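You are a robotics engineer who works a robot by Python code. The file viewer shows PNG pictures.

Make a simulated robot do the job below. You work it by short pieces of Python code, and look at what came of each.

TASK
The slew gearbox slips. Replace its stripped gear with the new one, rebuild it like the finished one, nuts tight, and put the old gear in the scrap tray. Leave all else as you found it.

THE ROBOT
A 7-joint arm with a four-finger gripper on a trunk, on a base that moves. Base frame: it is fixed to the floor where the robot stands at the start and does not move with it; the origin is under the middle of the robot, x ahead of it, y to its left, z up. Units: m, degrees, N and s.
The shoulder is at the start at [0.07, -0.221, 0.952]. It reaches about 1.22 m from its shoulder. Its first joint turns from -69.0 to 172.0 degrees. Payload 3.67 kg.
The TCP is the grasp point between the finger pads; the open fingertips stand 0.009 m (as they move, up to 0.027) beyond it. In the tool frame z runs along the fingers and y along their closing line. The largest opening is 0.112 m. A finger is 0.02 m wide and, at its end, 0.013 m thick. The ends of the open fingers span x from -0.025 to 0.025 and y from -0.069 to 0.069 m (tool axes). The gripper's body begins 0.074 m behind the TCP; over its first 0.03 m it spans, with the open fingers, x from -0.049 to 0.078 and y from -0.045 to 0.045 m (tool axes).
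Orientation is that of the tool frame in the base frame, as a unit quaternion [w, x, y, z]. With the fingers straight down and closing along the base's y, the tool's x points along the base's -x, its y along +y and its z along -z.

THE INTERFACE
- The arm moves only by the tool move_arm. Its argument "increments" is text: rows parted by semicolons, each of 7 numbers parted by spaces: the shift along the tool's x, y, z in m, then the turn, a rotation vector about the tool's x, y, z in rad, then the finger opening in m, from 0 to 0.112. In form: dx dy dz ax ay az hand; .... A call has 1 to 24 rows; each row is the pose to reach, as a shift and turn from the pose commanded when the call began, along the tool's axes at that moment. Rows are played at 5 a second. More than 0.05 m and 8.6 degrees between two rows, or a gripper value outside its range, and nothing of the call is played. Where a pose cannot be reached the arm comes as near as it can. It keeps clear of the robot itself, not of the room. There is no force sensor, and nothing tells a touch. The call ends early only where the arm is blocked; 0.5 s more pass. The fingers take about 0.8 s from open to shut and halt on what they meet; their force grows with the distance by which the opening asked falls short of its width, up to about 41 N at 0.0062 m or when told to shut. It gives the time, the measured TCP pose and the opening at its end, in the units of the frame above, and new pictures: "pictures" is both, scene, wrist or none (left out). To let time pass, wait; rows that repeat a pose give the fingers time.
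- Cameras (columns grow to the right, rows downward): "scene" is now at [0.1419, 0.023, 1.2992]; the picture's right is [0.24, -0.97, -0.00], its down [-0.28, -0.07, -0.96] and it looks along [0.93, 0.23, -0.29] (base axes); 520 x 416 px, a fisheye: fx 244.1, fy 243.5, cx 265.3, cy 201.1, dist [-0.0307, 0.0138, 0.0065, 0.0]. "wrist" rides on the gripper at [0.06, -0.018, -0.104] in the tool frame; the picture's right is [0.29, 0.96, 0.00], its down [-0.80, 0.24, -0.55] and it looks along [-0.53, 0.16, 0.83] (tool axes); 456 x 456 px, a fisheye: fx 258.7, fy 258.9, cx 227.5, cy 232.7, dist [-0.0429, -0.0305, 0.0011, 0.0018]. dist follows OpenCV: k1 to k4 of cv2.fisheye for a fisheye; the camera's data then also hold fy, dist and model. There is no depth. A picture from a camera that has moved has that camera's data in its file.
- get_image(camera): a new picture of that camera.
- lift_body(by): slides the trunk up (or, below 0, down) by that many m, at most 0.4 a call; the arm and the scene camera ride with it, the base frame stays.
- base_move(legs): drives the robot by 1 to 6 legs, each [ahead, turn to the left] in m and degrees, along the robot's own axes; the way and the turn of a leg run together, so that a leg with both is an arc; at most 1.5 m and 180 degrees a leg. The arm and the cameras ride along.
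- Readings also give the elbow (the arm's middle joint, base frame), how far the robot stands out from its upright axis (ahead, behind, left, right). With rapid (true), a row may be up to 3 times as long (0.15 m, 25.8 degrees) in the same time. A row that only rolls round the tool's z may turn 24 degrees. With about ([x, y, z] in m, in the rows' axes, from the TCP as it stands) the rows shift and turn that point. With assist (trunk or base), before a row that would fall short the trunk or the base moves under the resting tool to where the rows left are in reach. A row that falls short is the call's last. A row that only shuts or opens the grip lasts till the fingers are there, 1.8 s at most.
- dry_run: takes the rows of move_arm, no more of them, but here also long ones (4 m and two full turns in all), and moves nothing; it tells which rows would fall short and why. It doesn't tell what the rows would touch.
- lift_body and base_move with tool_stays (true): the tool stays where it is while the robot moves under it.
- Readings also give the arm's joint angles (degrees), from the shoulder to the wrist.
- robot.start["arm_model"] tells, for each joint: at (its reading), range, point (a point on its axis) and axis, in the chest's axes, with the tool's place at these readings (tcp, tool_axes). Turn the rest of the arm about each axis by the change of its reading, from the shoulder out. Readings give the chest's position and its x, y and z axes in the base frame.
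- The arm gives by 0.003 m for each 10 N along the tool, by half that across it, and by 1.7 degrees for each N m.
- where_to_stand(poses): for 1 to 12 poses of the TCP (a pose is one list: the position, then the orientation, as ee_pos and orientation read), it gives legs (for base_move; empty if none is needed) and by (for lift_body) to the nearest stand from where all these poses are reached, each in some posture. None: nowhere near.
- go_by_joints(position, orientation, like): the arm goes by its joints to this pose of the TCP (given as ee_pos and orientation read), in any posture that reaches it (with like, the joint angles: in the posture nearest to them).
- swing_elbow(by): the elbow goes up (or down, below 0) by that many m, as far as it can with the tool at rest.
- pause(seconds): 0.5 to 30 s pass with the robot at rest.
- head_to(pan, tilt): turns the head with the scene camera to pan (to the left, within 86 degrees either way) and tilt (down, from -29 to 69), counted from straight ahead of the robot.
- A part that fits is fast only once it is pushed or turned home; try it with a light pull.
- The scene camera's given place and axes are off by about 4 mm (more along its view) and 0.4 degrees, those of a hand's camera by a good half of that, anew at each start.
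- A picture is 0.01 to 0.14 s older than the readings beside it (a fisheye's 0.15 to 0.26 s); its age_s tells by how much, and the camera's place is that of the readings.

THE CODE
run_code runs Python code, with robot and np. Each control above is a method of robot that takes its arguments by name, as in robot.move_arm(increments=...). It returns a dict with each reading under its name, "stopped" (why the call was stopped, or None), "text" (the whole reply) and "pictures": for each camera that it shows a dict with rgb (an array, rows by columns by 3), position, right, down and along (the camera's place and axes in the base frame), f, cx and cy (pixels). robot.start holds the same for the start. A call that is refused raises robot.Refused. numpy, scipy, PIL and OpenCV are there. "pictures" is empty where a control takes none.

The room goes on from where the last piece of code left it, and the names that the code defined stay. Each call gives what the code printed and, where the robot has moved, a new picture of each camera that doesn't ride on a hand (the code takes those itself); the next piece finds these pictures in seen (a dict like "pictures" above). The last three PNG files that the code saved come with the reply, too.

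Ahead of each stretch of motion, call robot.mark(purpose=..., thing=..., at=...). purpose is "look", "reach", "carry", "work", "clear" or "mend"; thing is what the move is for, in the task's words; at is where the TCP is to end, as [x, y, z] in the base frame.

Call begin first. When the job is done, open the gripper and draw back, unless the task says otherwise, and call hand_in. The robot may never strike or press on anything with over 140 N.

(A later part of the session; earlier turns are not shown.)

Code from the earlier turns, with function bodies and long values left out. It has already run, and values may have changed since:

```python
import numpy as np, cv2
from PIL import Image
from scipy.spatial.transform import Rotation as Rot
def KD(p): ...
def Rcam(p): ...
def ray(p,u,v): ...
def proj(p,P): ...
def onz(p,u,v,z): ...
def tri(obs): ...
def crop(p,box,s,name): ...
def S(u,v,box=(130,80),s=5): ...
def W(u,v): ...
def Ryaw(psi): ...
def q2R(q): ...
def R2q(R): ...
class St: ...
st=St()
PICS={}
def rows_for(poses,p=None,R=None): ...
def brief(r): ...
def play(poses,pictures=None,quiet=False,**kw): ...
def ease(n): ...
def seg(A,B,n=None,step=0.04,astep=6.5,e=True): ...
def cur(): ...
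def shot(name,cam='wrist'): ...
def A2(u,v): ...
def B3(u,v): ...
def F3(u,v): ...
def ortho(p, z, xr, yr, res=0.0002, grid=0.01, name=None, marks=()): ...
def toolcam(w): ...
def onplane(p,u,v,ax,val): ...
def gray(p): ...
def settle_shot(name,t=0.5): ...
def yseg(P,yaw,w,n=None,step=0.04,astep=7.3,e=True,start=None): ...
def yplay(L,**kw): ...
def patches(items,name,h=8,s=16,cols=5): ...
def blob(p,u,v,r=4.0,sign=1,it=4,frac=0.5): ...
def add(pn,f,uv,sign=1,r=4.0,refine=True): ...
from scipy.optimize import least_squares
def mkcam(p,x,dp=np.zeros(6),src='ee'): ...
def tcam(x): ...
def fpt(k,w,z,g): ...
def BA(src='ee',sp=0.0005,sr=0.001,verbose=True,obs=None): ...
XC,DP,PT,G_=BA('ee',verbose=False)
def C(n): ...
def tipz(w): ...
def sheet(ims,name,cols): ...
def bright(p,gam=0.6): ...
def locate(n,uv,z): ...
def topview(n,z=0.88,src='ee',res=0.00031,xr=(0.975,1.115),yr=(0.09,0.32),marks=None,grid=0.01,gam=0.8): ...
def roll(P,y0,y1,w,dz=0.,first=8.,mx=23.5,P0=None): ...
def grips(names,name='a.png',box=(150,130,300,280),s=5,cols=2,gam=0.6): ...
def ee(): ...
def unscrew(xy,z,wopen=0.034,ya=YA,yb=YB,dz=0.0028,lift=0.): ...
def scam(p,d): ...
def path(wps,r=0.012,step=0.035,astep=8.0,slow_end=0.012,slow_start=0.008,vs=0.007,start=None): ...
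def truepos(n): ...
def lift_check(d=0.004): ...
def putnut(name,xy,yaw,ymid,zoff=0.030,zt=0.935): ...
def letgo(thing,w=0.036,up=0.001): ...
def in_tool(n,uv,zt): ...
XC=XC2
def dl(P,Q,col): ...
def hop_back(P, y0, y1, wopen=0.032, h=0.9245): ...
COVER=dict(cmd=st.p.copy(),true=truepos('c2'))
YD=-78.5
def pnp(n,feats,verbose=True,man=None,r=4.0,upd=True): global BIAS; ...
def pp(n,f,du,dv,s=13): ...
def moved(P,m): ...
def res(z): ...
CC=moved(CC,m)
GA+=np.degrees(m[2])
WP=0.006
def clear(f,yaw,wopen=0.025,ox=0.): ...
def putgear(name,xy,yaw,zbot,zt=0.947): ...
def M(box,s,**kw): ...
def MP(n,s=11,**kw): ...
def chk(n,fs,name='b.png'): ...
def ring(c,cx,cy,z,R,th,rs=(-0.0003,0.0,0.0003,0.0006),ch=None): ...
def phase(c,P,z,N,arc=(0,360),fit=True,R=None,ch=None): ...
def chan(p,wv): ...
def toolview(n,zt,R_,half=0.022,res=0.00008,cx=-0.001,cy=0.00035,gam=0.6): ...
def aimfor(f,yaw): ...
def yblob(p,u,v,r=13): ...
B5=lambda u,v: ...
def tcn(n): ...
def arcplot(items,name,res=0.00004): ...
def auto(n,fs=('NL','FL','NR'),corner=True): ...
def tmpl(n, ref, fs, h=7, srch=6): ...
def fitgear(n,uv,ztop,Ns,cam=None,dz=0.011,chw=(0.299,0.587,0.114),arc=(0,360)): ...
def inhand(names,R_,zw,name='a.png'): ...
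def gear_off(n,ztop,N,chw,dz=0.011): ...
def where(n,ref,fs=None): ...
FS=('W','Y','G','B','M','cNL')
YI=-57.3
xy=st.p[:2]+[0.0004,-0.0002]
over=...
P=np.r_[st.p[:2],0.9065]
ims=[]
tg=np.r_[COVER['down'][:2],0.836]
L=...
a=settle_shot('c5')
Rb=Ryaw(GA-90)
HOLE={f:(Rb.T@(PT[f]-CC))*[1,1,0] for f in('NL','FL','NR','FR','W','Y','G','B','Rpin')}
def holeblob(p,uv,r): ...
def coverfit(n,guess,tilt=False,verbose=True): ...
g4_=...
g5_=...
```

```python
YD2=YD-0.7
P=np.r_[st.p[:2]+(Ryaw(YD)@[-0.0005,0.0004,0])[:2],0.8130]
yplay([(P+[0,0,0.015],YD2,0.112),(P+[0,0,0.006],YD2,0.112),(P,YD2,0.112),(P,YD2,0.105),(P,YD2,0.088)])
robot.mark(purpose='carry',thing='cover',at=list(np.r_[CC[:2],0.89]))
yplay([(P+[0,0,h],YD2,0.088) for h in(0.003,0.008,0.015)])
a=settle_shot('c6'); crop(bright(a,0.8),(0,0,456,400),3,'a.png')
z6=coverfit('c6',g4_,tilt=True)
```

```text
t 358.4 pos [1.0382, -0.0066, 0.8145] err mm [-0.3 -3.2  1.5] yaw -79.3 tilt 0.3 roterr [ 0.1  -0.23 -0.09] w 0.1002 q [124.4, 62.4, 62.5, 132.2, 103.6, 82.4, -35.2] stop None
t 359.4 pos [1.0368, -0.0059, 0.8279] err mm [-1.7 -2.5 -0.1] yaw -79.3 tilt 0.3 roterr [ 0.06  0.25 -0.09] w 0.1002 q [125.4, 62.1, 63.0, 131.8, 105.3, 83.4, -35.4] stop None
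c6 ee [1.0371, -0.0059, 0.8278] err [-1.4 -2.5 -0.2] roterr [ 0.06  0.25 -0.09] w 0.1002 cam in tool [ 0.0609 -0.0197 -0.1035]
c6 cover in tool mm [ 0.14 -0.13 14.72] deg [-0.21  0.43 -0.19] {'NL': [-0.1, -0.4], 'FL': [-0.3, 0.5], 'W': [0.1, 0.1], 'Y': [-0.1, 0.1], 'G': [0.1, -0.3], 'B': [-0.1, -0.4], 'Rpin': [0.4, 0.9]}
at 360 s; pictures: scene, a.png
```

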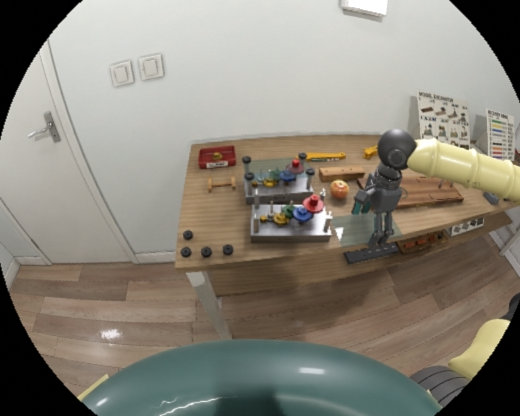

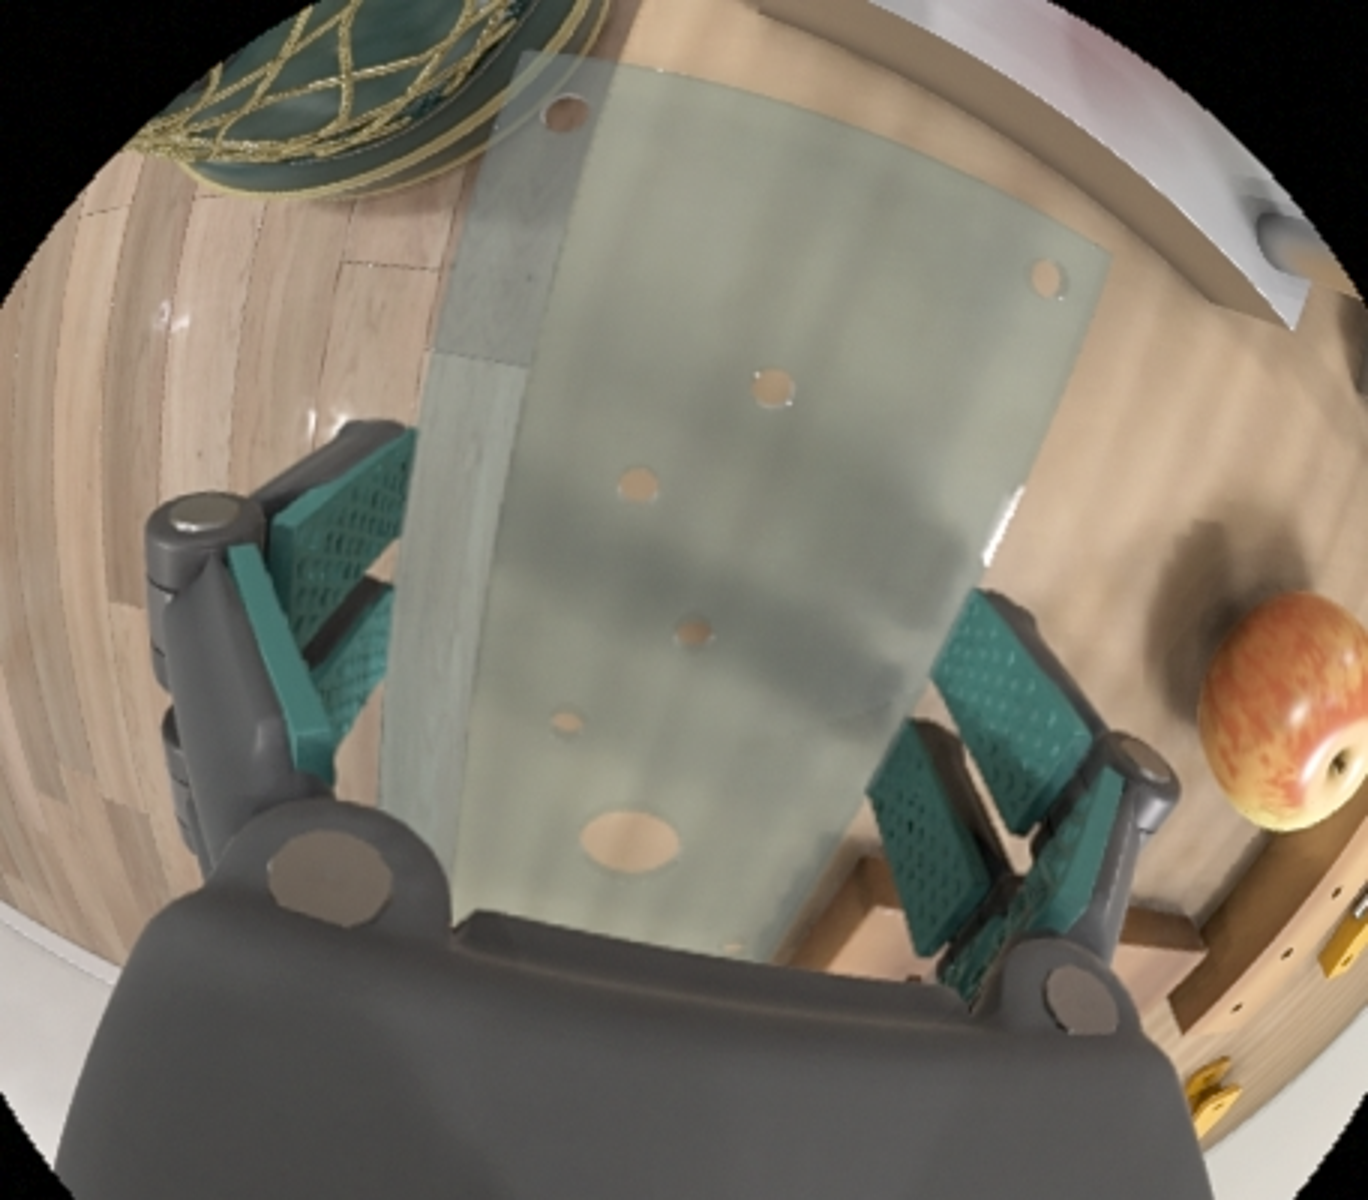

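```python
a=settle_shot('c7',1.0); z7=coverfit('c7',g4_,tilt=True)
if abs(z7[2]-z6[2])<0.0003:
    YC=GA-90-0.2
    AIMC=(CC-Ryaw(YC)@np.r_[z7[:2],0])[:2]
    tg=np.r_[AIMC+[-0.0003,0.0012],0.916]
    L=path([(np.r_[st.p[:2],0.932],st.yaw,0.088),(np.r_[tg[:2],0.932],YC,0.088),(tg,YC,0.088)],r=[0.02,0.012],step=0.025,slow_start=0.002,slow_end=0.002,vs=0.007)
    print(len(L)); yplay(L)
    a=settle_shot('c8'); crop(bright(a,0.8),(100,0,400,330),4,'a.png')
    z8=coverfit('c8',{'NL':g4_['NL'],'FL':g4_['FL']},tilt=False)
```

```text
c7 ee [1.037, -0.0059, 0.8278] err [-1.5 -2.5 -0.2] roterr [ 0.06  0.25 -0.09] w 0.1002 cam in tool [ 0.0609 -0.0196 -0.1035]
c7 cover in tool mm [ 0.14 -0.17 14.71] deg [-0.22  0.44 -0.17] {'NL': [-0.1, -0.4], 'FL': [-0.3, 0.5], 'W': [0.0, 0.1], 'Y': [-0.1, 0.1], 'G': [0.2, -0.3], 'B': [-0.1, -0.4], 'Rpin': [0.3, 0.9]}
15
t 364.4 pos [1.0463, 0.2032, 0.9161] err mm [ 2.9 -0.1  0.1] yaw -86.4 tilt 0.2 roterr [-0.17  0.16  0.29] w 0.1002 q [128.6, 35.9, 70.8, 123.1, 118.9, 78.5, -14.3] stop None
c8 ee [1.0446, 0.2016, 0.9146] err [ 1.2 -1.7 -1.4] roterr [-0.17  0.16  0.29] w 0.1002 cam in tool [ 0.0598 -0.0188 -0.1049]
c8 cover in tool mm [ 0.53 -1.22 12.47] deg [-0.   -0.    0.21] {'NL': [0.0, -0.0], 'FL': [0.0, -0.0]}
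at 365 s; pictures: scene, a.png
```

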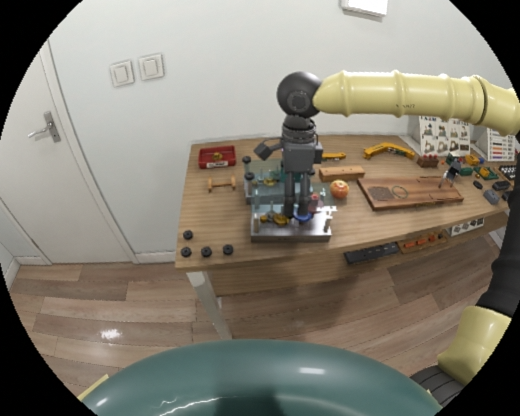

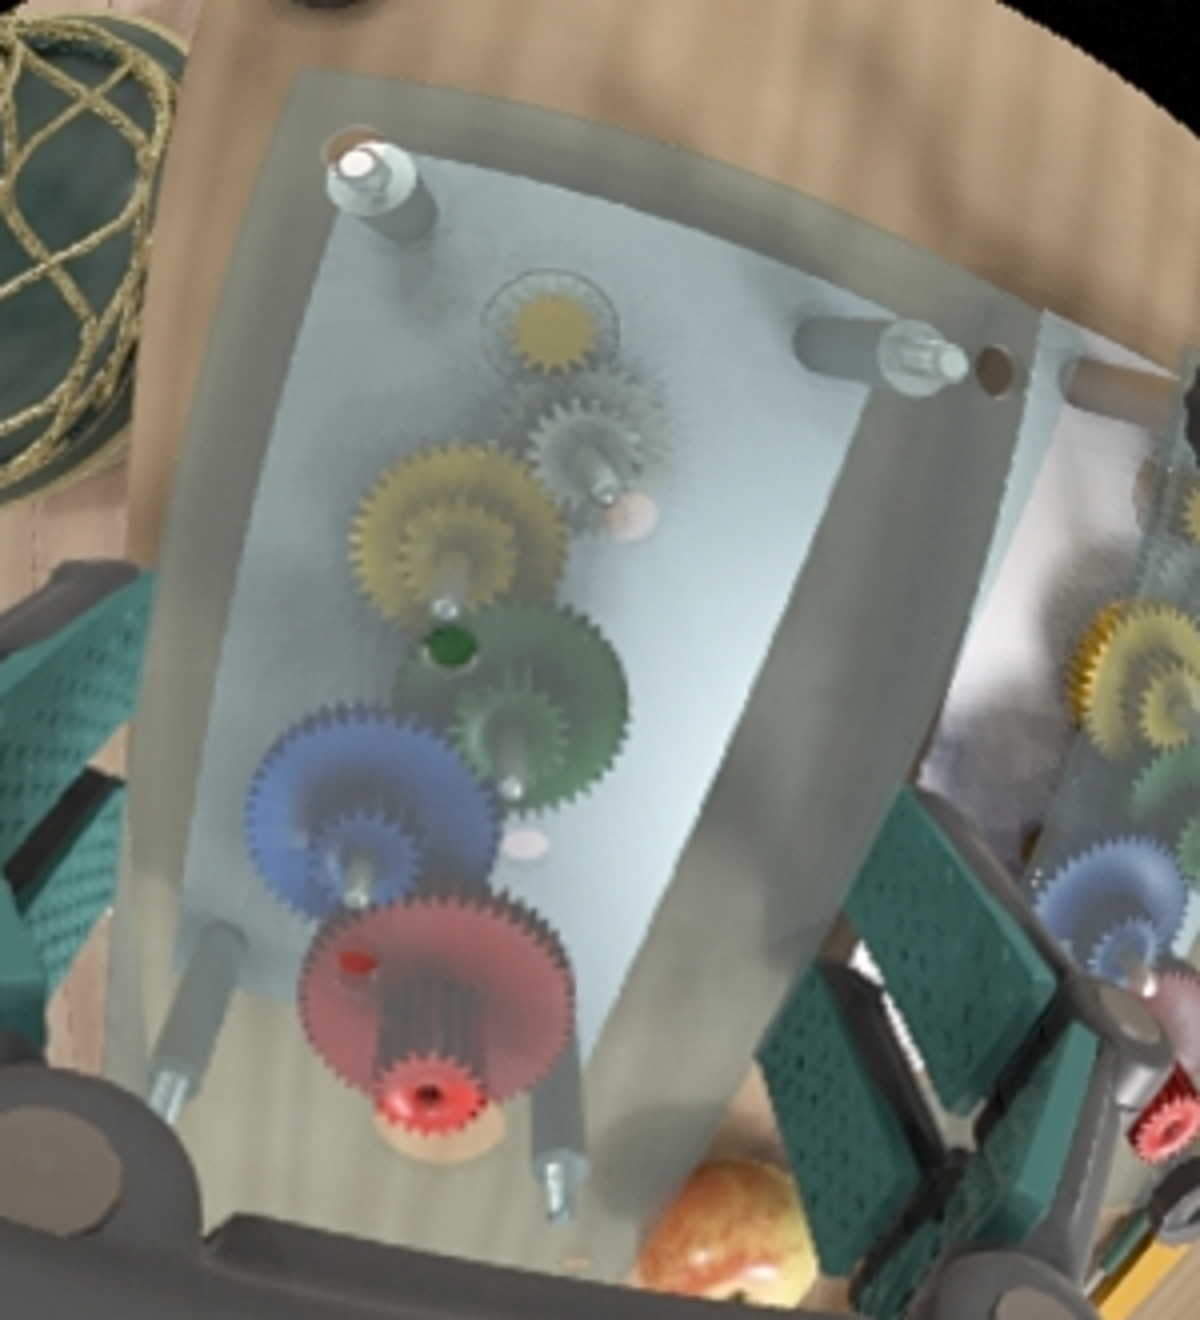

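```python
print(st.p, st.yaw, st.w, AIMC, YC)
crop(bright(PICS['c8'],1.0),(100,0,356,300),4,'c8.png') if False else None
```

```text
[1.0434 0.2033 0.916 ] -86.72735422599813 0.088 [1.0437 0.2021] -86.72735422599813
at 365 s; pictures: none, as the robot has not moved
```

```python
d=pnp('c8',[],man=M((100,0),4,NL=(358,163),FL=(952,364),W=(602,491),Y=(445,608),G=(511,790),B=(356,897)))
print(truepos('c8'), AIMC, (AIMC-truepos('c8')[:2])*1000)
p=PICS['c8']
crop(bright(p,1.3),(100,0,400,330),4,'a.png')
Image.fromarray(p['rgb']).resize((912,912),Image.BICUBIC).save('b.png')
print(HOLE, z7)
```

```text
c8 true [1.0456 0.2024 0.9146] true-cmd [ 2.2 -0.8 -1.4] bias [1.  0.8 0. ] [ 0.01  0.   -0.01] res {'NL': [-0.8, -0.3], 'FL': [-0.0, 0.1], 'W': [0.5, 0.2], 'Y': [-0.1, -0.0], 'G': [0.1, -0.8], 'B': [0.0, -0.0]}
[1.0456 0.2024 0.9146] [1.0437 0.2021] [-1.9376 -0.3593]
{'NL': array([ 0.0826, -0.0401, -0.    ]), 'FL': array([ 0.0822,  0.0401, -0.    ]), 'NR': array([-0.0826, -0.0403,  0.    ]), 'FR': array([-0.0822,  0.0403, -0.    ]), 'W': array([0.0465, 0.0036, 0.    ]), 'Y': array([ 0.0243, -0.012 ,  0.    ]), 'G': array([0.0004, 0.0047, 0.    ]), 'B': array([-0.0253, -0.0133,  0.    ]), 'Rpin': array([-0.0538,  0.0068,  0.    ])} [ 0.0001 -0.0002  0.0147 -0.0038  0.0076 -0.0029]
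at 365 s; pictures: a.png, b.png
```

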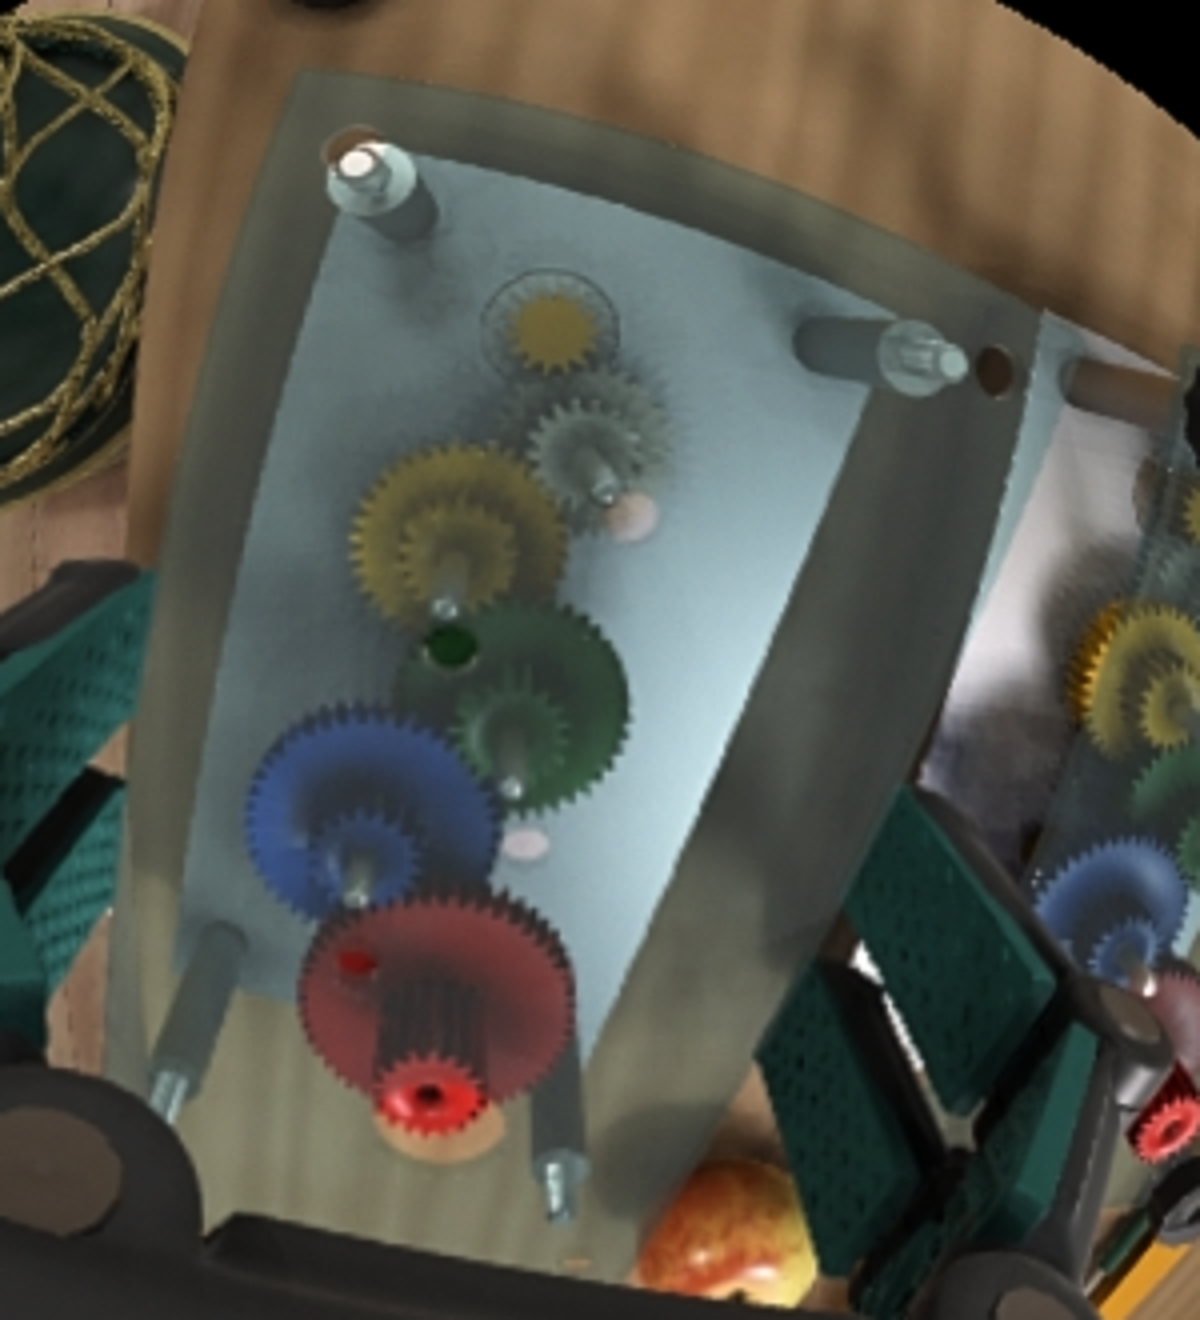

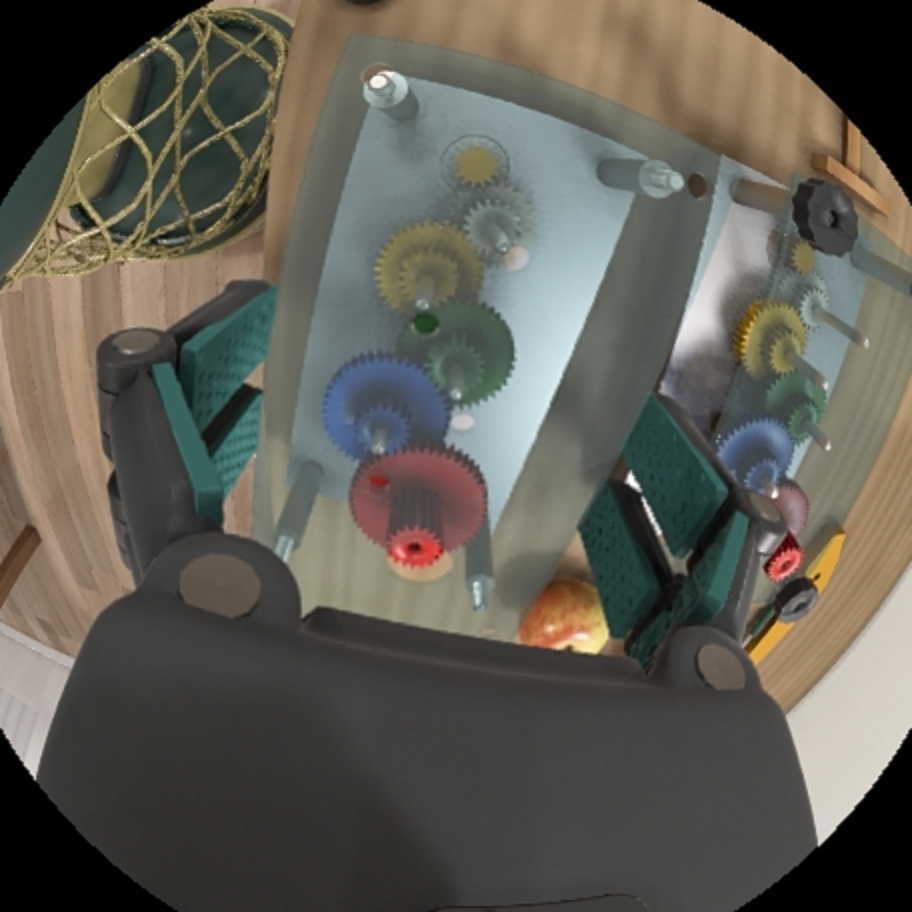

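```python
robot.mark(purpose='carry',thing='cover',at=[1.0437,0.2021,0.892])
AIM=AIMC.copy(); FS=['NL','FL','W','Y','G','B']
P=st.p+np.array([-0.0018,-0.0003,-0.0065])
yplay([(st.p+[-0.0014,-0.0002,-0.003],YC,0.088),(P,YC,0.088)],quiet=True)
d,over=where('c9','c8')
crop(bright(PICS['c9'],1.3),(100,0,400,330),4,'a.png')
```

```text
c9 ee [1.043, 0.2023, 0.9085] err [ 1.4 -0.7 -1. ] roterr [-0.17  0.16  0.29] w 0.1002 cam in tool [ 0.0606 -0.0197 -0.1042]
c9 true [1.0431 0.2022 0.9082] true-cmd [ 1.5 -0.8 -1.3] bias [ 0.1 -0.1 -0.3] [ 0.02  0.   -0.  ] res {'NL': [-0.6, -0.1], 'FL': [0.0, 0.2], 'W': [0.9, 0.1], 'Y': [-0.3, 0.3], 'G': [0.6, -0.2], 'B': [0.0, -0.3]}
   to go mm [ 0.6 -0.1] above aim mm -1.3
at 366 s; pictures: scene, a.png
```

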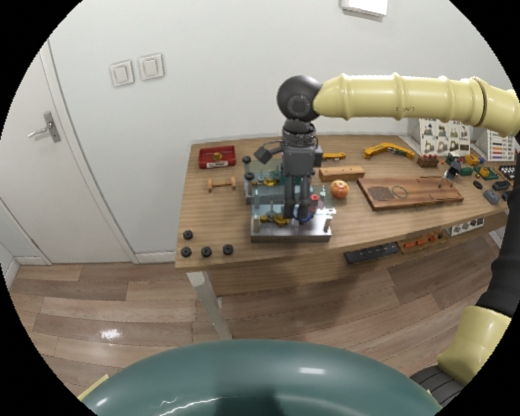

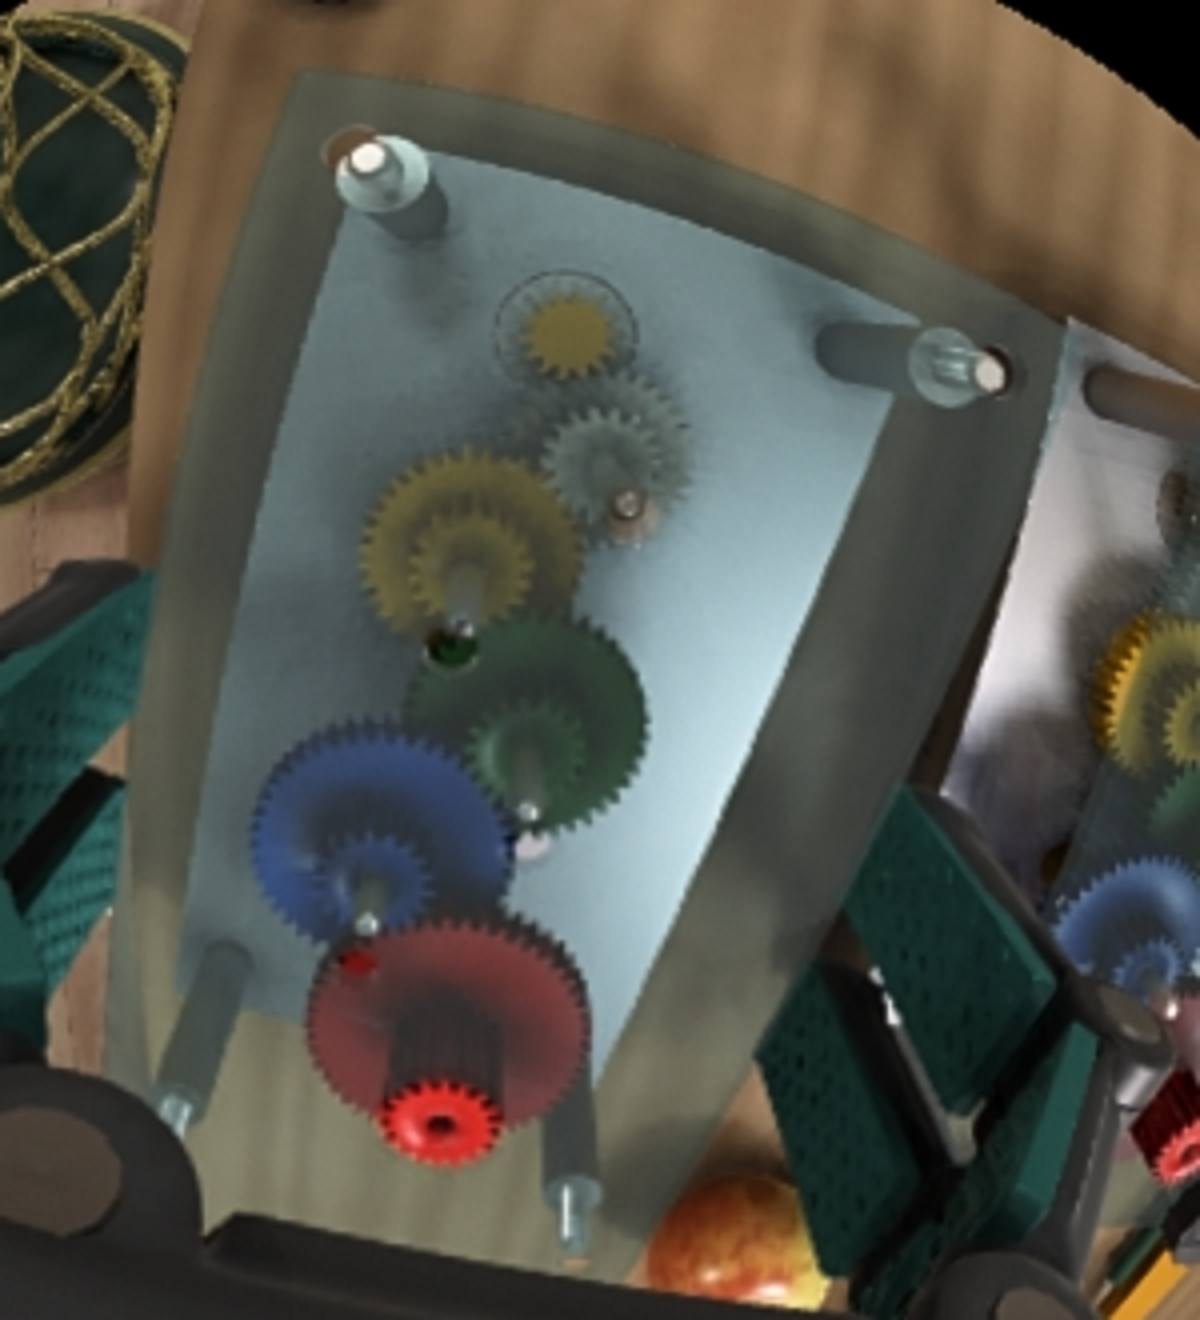

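```python
H=M((100,0),4,NL=(350,150),FL=(995,371),W=(632,517),Y=(451,647),G=(525,845),B=(357,962),FR=(575,1264))
c=C('c9'); zc=truepos('c9')[2]-0.0147
for f,uv in H.items():
    X=onz(c,uv[0],uv[1],zc); print(f,np.round((X[:2]-PT[f][:2])*1000,1))
print(DP['c9'], st.p, st.yaw)
```

```text
NL [-1.6 -0.1]
FL [-0.7  0.7]
W [-0.5 -0. ]
Y [-0.7 -0.1]
G [-0.5 -0.3]
B [-0.2 -0. ]
FR [-0.4 -0.4]
[ 0.0001 -0.0001 -0.0003  0.0003  0.     -0.    ] [1.0416 0.203  0.9095] -86.72735422599813
at 366 s; pictures: none, as the robot has not moved
```

```python
P=st.p+np.array([0.0007,0,-0.006])
yplay([(st.p+[0.0007,0,-0.002],YC,0.088),(st.p+[0.0007,0,-0.004],YC,0.088),(P,YC,0.088)],quiet=True)
d,over=where('c10','c9')
crop(bright(PICS['c10'],1.3),(100,0,400,330),4,'a.png')
```

```text
c10 ee [1.0429, 0.2021, 0.9028] err [ 0.6 -0.9 -0.7] roterr [-0.17  0.16  0.21] w 0.1002 cam in tool [ 0.0582 -0.0189 -0.104 ]
c10 true [1.0443 0.2016 0.9028] true-cmd [ 2.  -1.4 -0.7] bias [ 1.4 -0.5 -0. ] [ 0.01  0.   -0.02] res {'NL': [-1.3, -0.1], 'FL': [-0.0, 0.2], 'W': [0.5, -0.0], 'Y': [-0.9, 0.9], 'G': [0.1, -0.0], 'B': [-0.0, -0.1]}
   to go mm [-0.6  0.5] above aim mm -0.7
at 368 s; pictures: scene, a.png
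```

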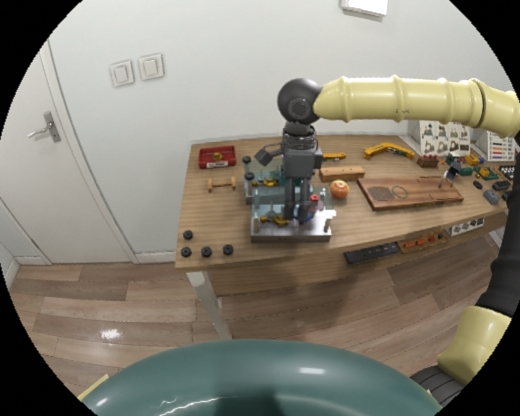

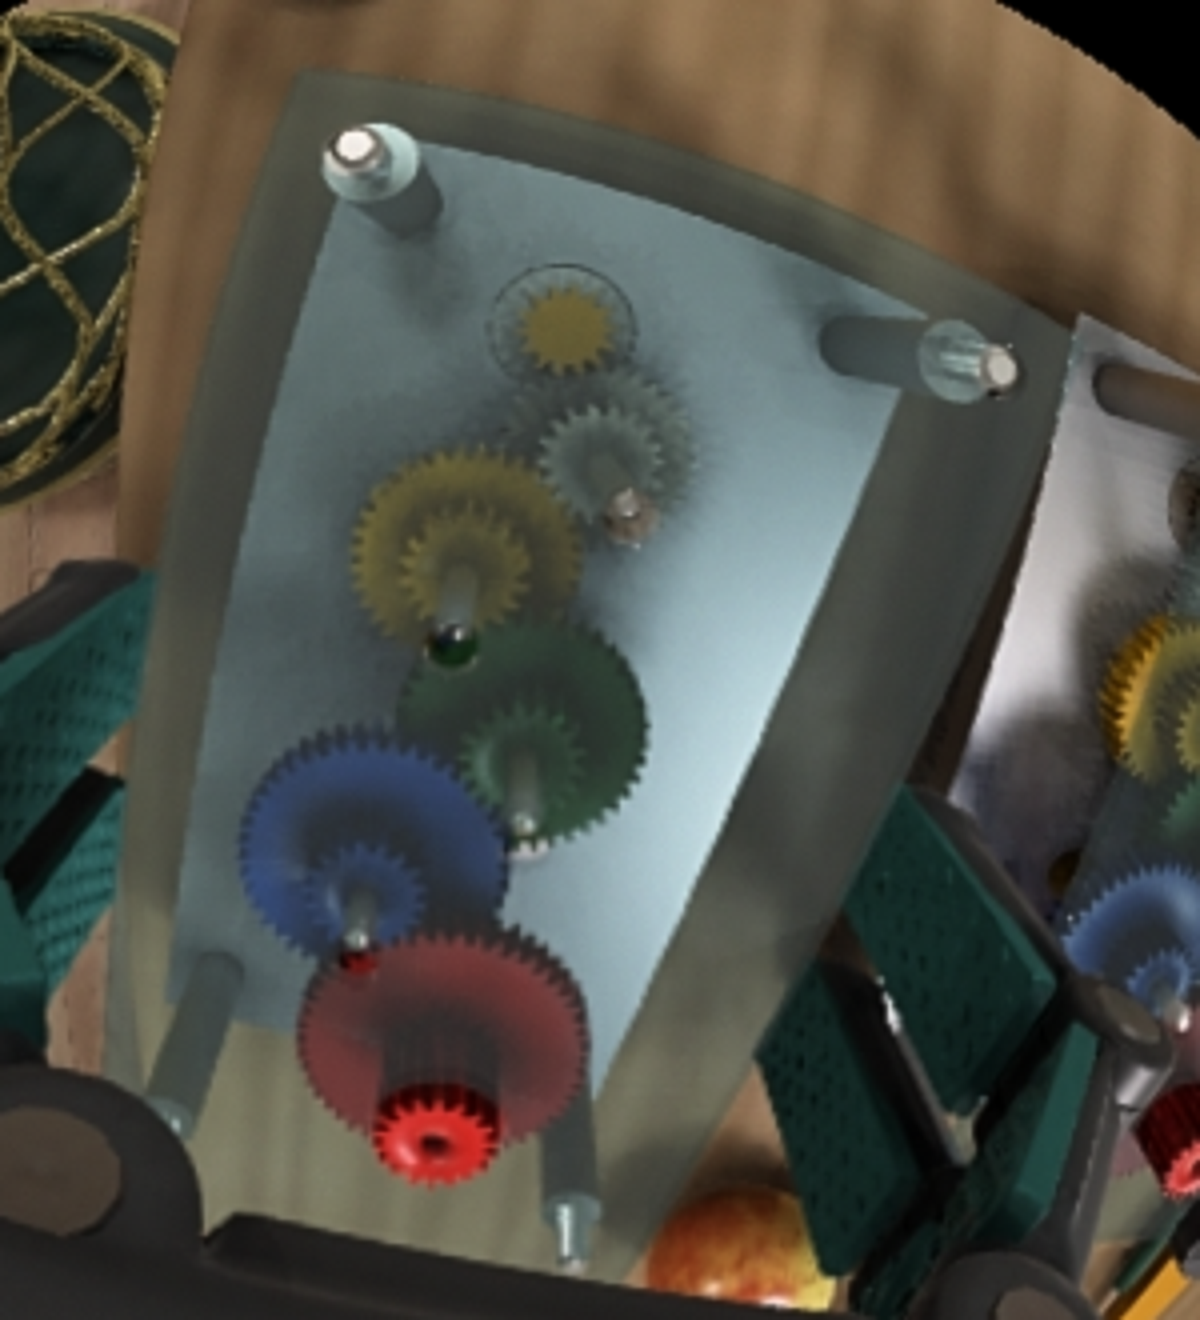

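```python
P=st.p+np.array([-0.0003,0.0003,-0.0062])
yplay([(st.p+[-0.0003,0.0003,-0.002],YC,0.088),(st.p+[-0.0003,0.0003,-0.004],YC,0.088),(P,YC,0.088)],quiet=True)
d,over=where('c11','c10')
crop(bright(PICS['c11'],1.3),(100,0,400,330),4,'a.png')
```

```text
c11 ee [1.042, 0.2034, 0.8971] err [ 0.   0.1 -0.2] roterr [-0.08 -0.08 -0.03] w 0.1002 cam in tool [ 0.059  -0.0192 -0.1039]
c11 true [1.0427 0.2027 0.8974] true-cmd [ 0.8 -0.5  0.1] bias [ 0.7 -0.7  0.3] [ 0.02  0.   -0.01] res {'NL': [-0.6, -0.3], 'FL': [0.0, 0.1], 'W': [0.5, 0.1], 'Y': [-0.6, 0.2], 'G': [0.7, -0.2], 'B': [-0.0, -0.4]}
   to go mm [ 0.9 -0.7] above aim mm 0.1
at 369 s; pictures: scene, a.png
```

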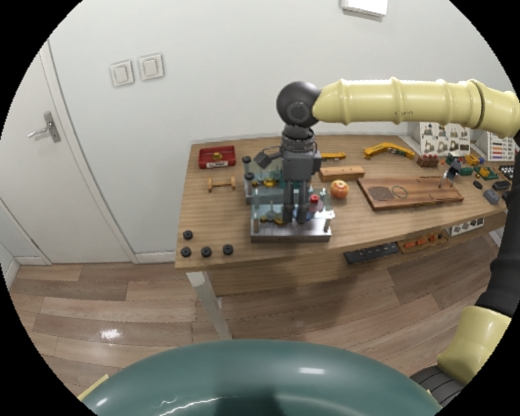

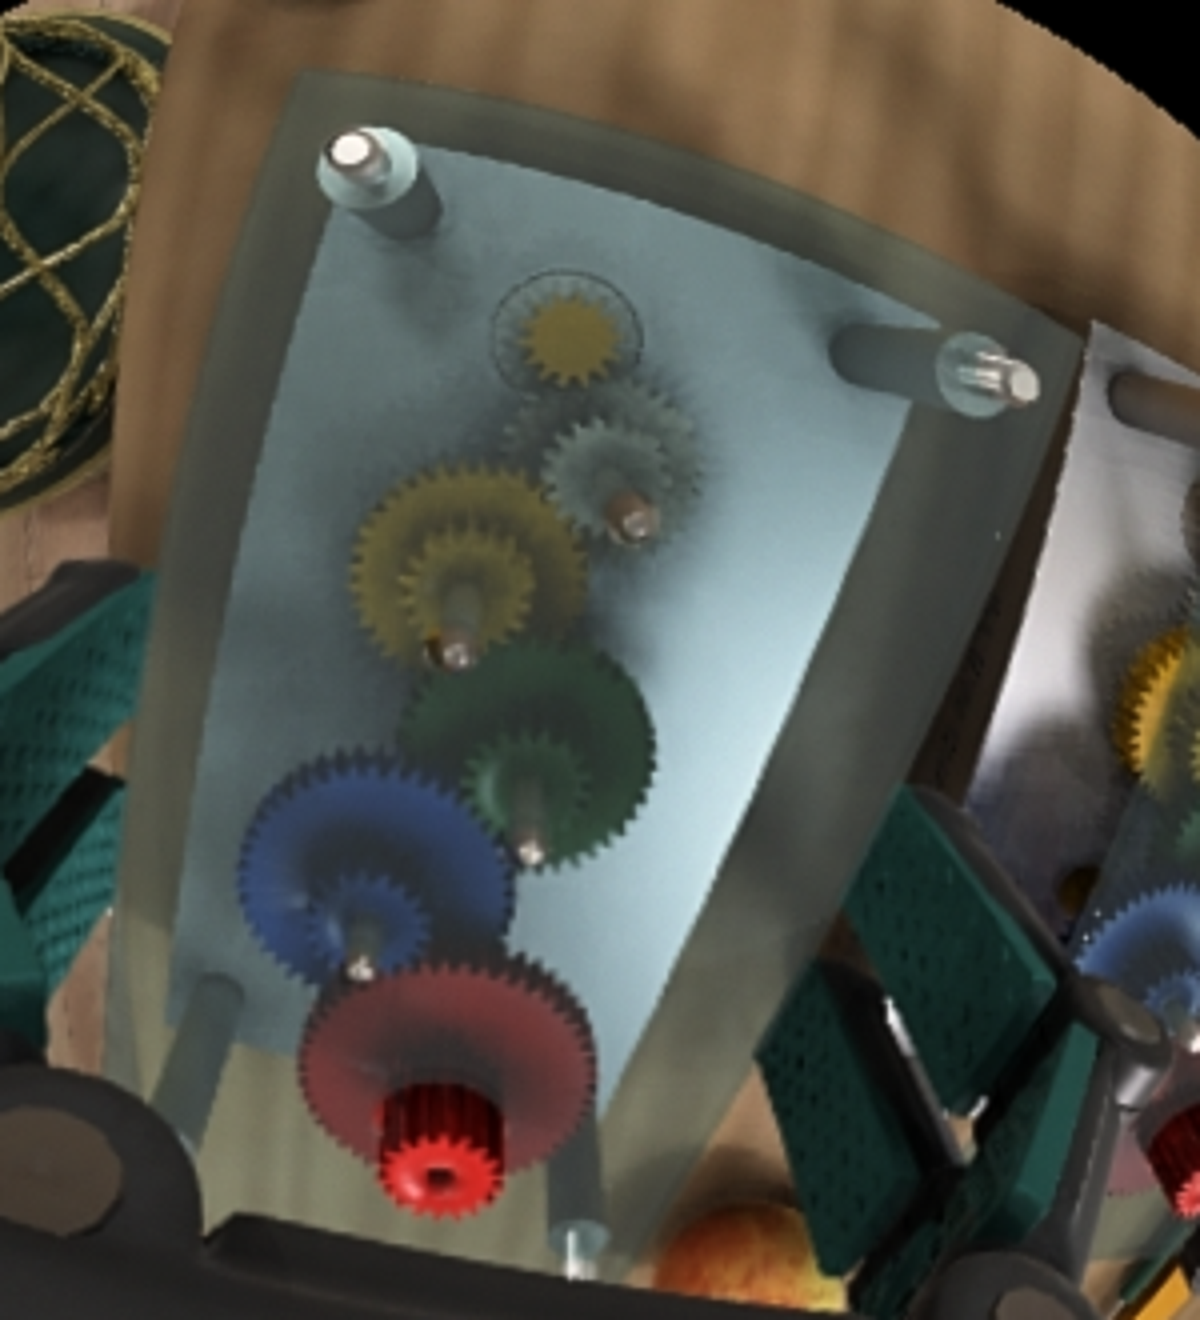

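```python
P=st.p+np.array([0.0005,-0.0003,-0.0068])
yplay([(st.p+[0.0005,-0.0003,-0.0025],YC,0.088),(st.p+[0.0005,-0.0003,-0.005],YC,0.088),(P,YC,0.088)],quiet=True)
d,over=where('c12','c11')
crop(bright(PICS['c12'],1.3),(100,0,400,330),4,'a.png')
crop(bright(PICS['c4'],1.3),(100,0,400,330),4,'b.png')
```

```text
c12 ee [1.0436, 0.2039, 0.8921] err [1.1 0.9 1.6] roterr [ 0.   -0.16  0.13] w 0.1002 cam in tool [ 0.0582 -0.0207 -0.1042]
c12 true [1.0431 0.2024 0.8926] true-cmd [ 0.6 -0.6  2.1] bias [-0.5 -1.5  0.5] [ 0.01  0.   -0.01] res {'NL': [-0.8, -0.2], 'FL': [-0.1, 0.1], 'W': [0.4, 0.3], 'Y': [-0.7, -0.3], 'G': [0.8, 0.3], 'B': [-0.0, -0.4]}
   to go mm [ 0.6 -0.3] above aim mm 2.1
at 370 s; pictures: scene, a.png, b.png
```

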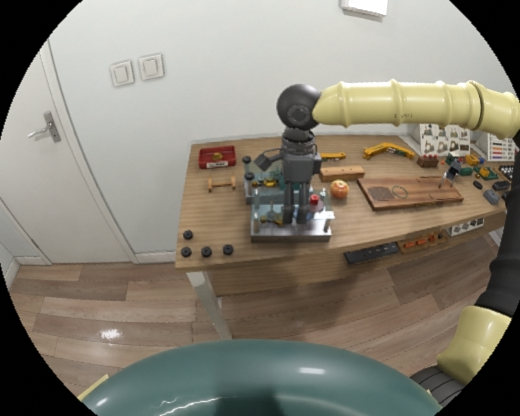

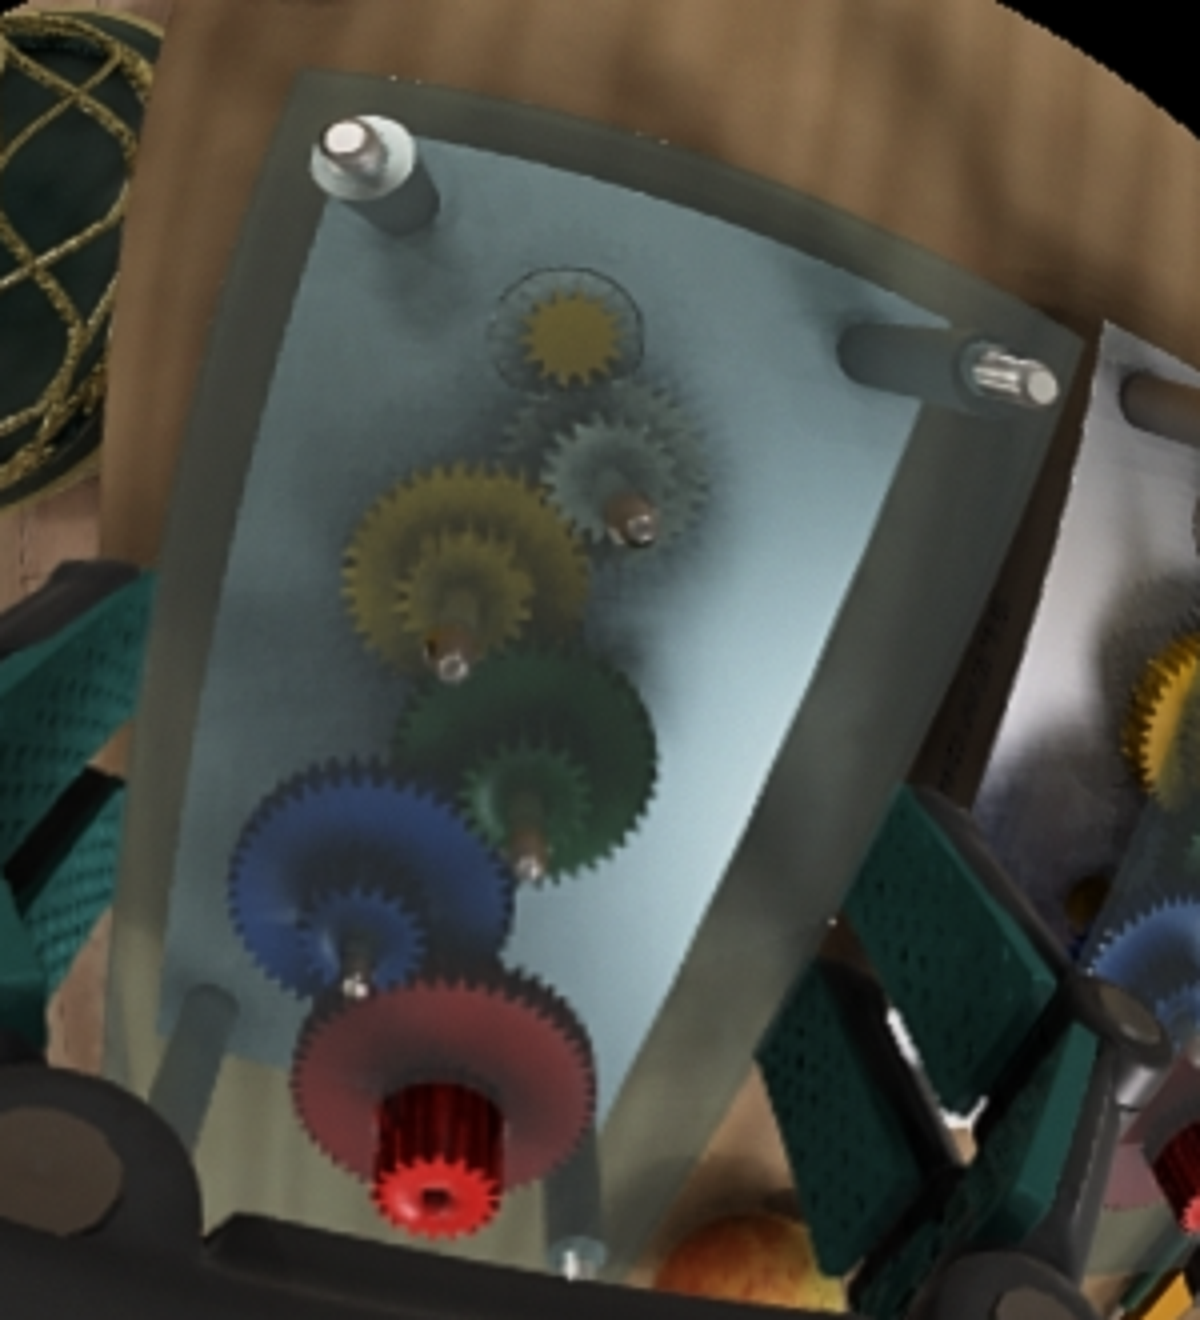

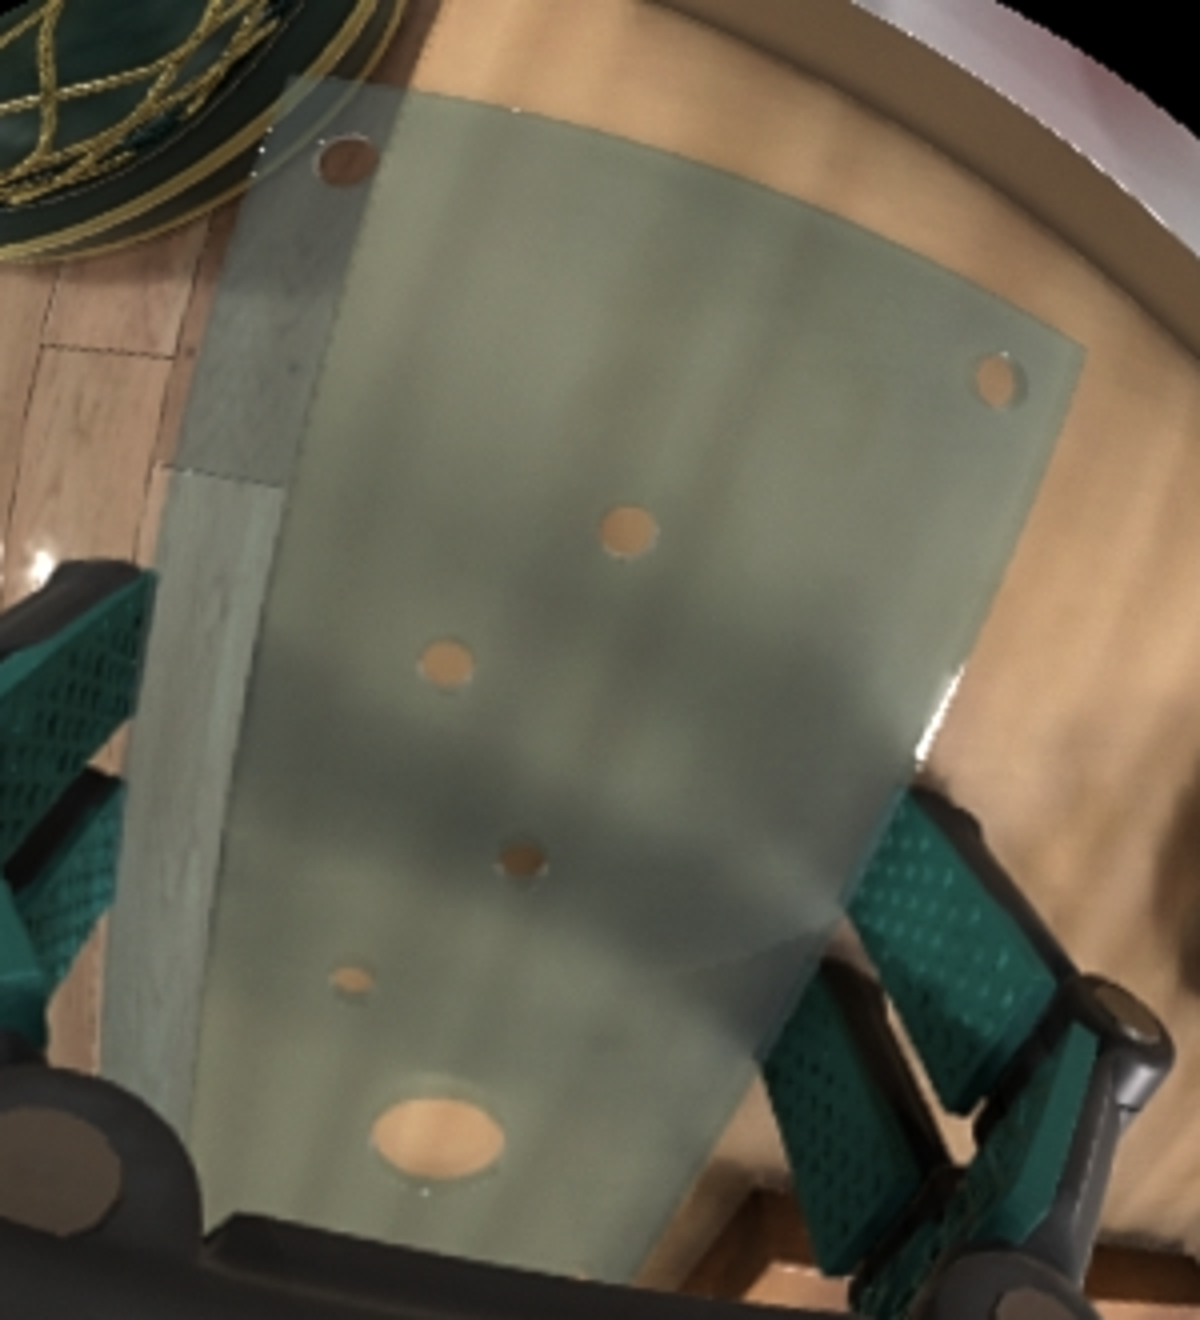

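```python
grips(['n1c','n1i','n2b0','n2c','n3b','n3d','n4b','n4e'],'a.png',box=(150,130,300,280),s=3,cols=4)
for n in ['n1i','n2c','n3d','n4e','nw1','y5','y4']:
    print(n,PICS[n]['ee'],PICS[n]['w'])
sheet([Image.fromarray(PICS[n]['rgb']) for n in ['n2a','n3a','n4a','n4e','y5','nw1']],'b.png',3)
sc=robot.get_image(camera='scene')['pictures']['scene']
crop(sc,(160,140,350,280),6,'c.png')
```

```text
n1i [0.9542 0.3458 0.8295] 0.0242
n2c [0.9433 0.3959 0.8308] 0.0235
n3d [0.9372 0.4446 0.8325] 0.0236
n4e [0.9896 0.4547 0.8309] 0.0226
nw1 [1.1269 0.3818 0.862 ] 0.0311
y5 [1.3373 0.4515 0.8396] 0.017
y4 [1.0126 0.2234 0.9326] 0.017
at 370 s; pictures: a.png, b.png, c.png
```

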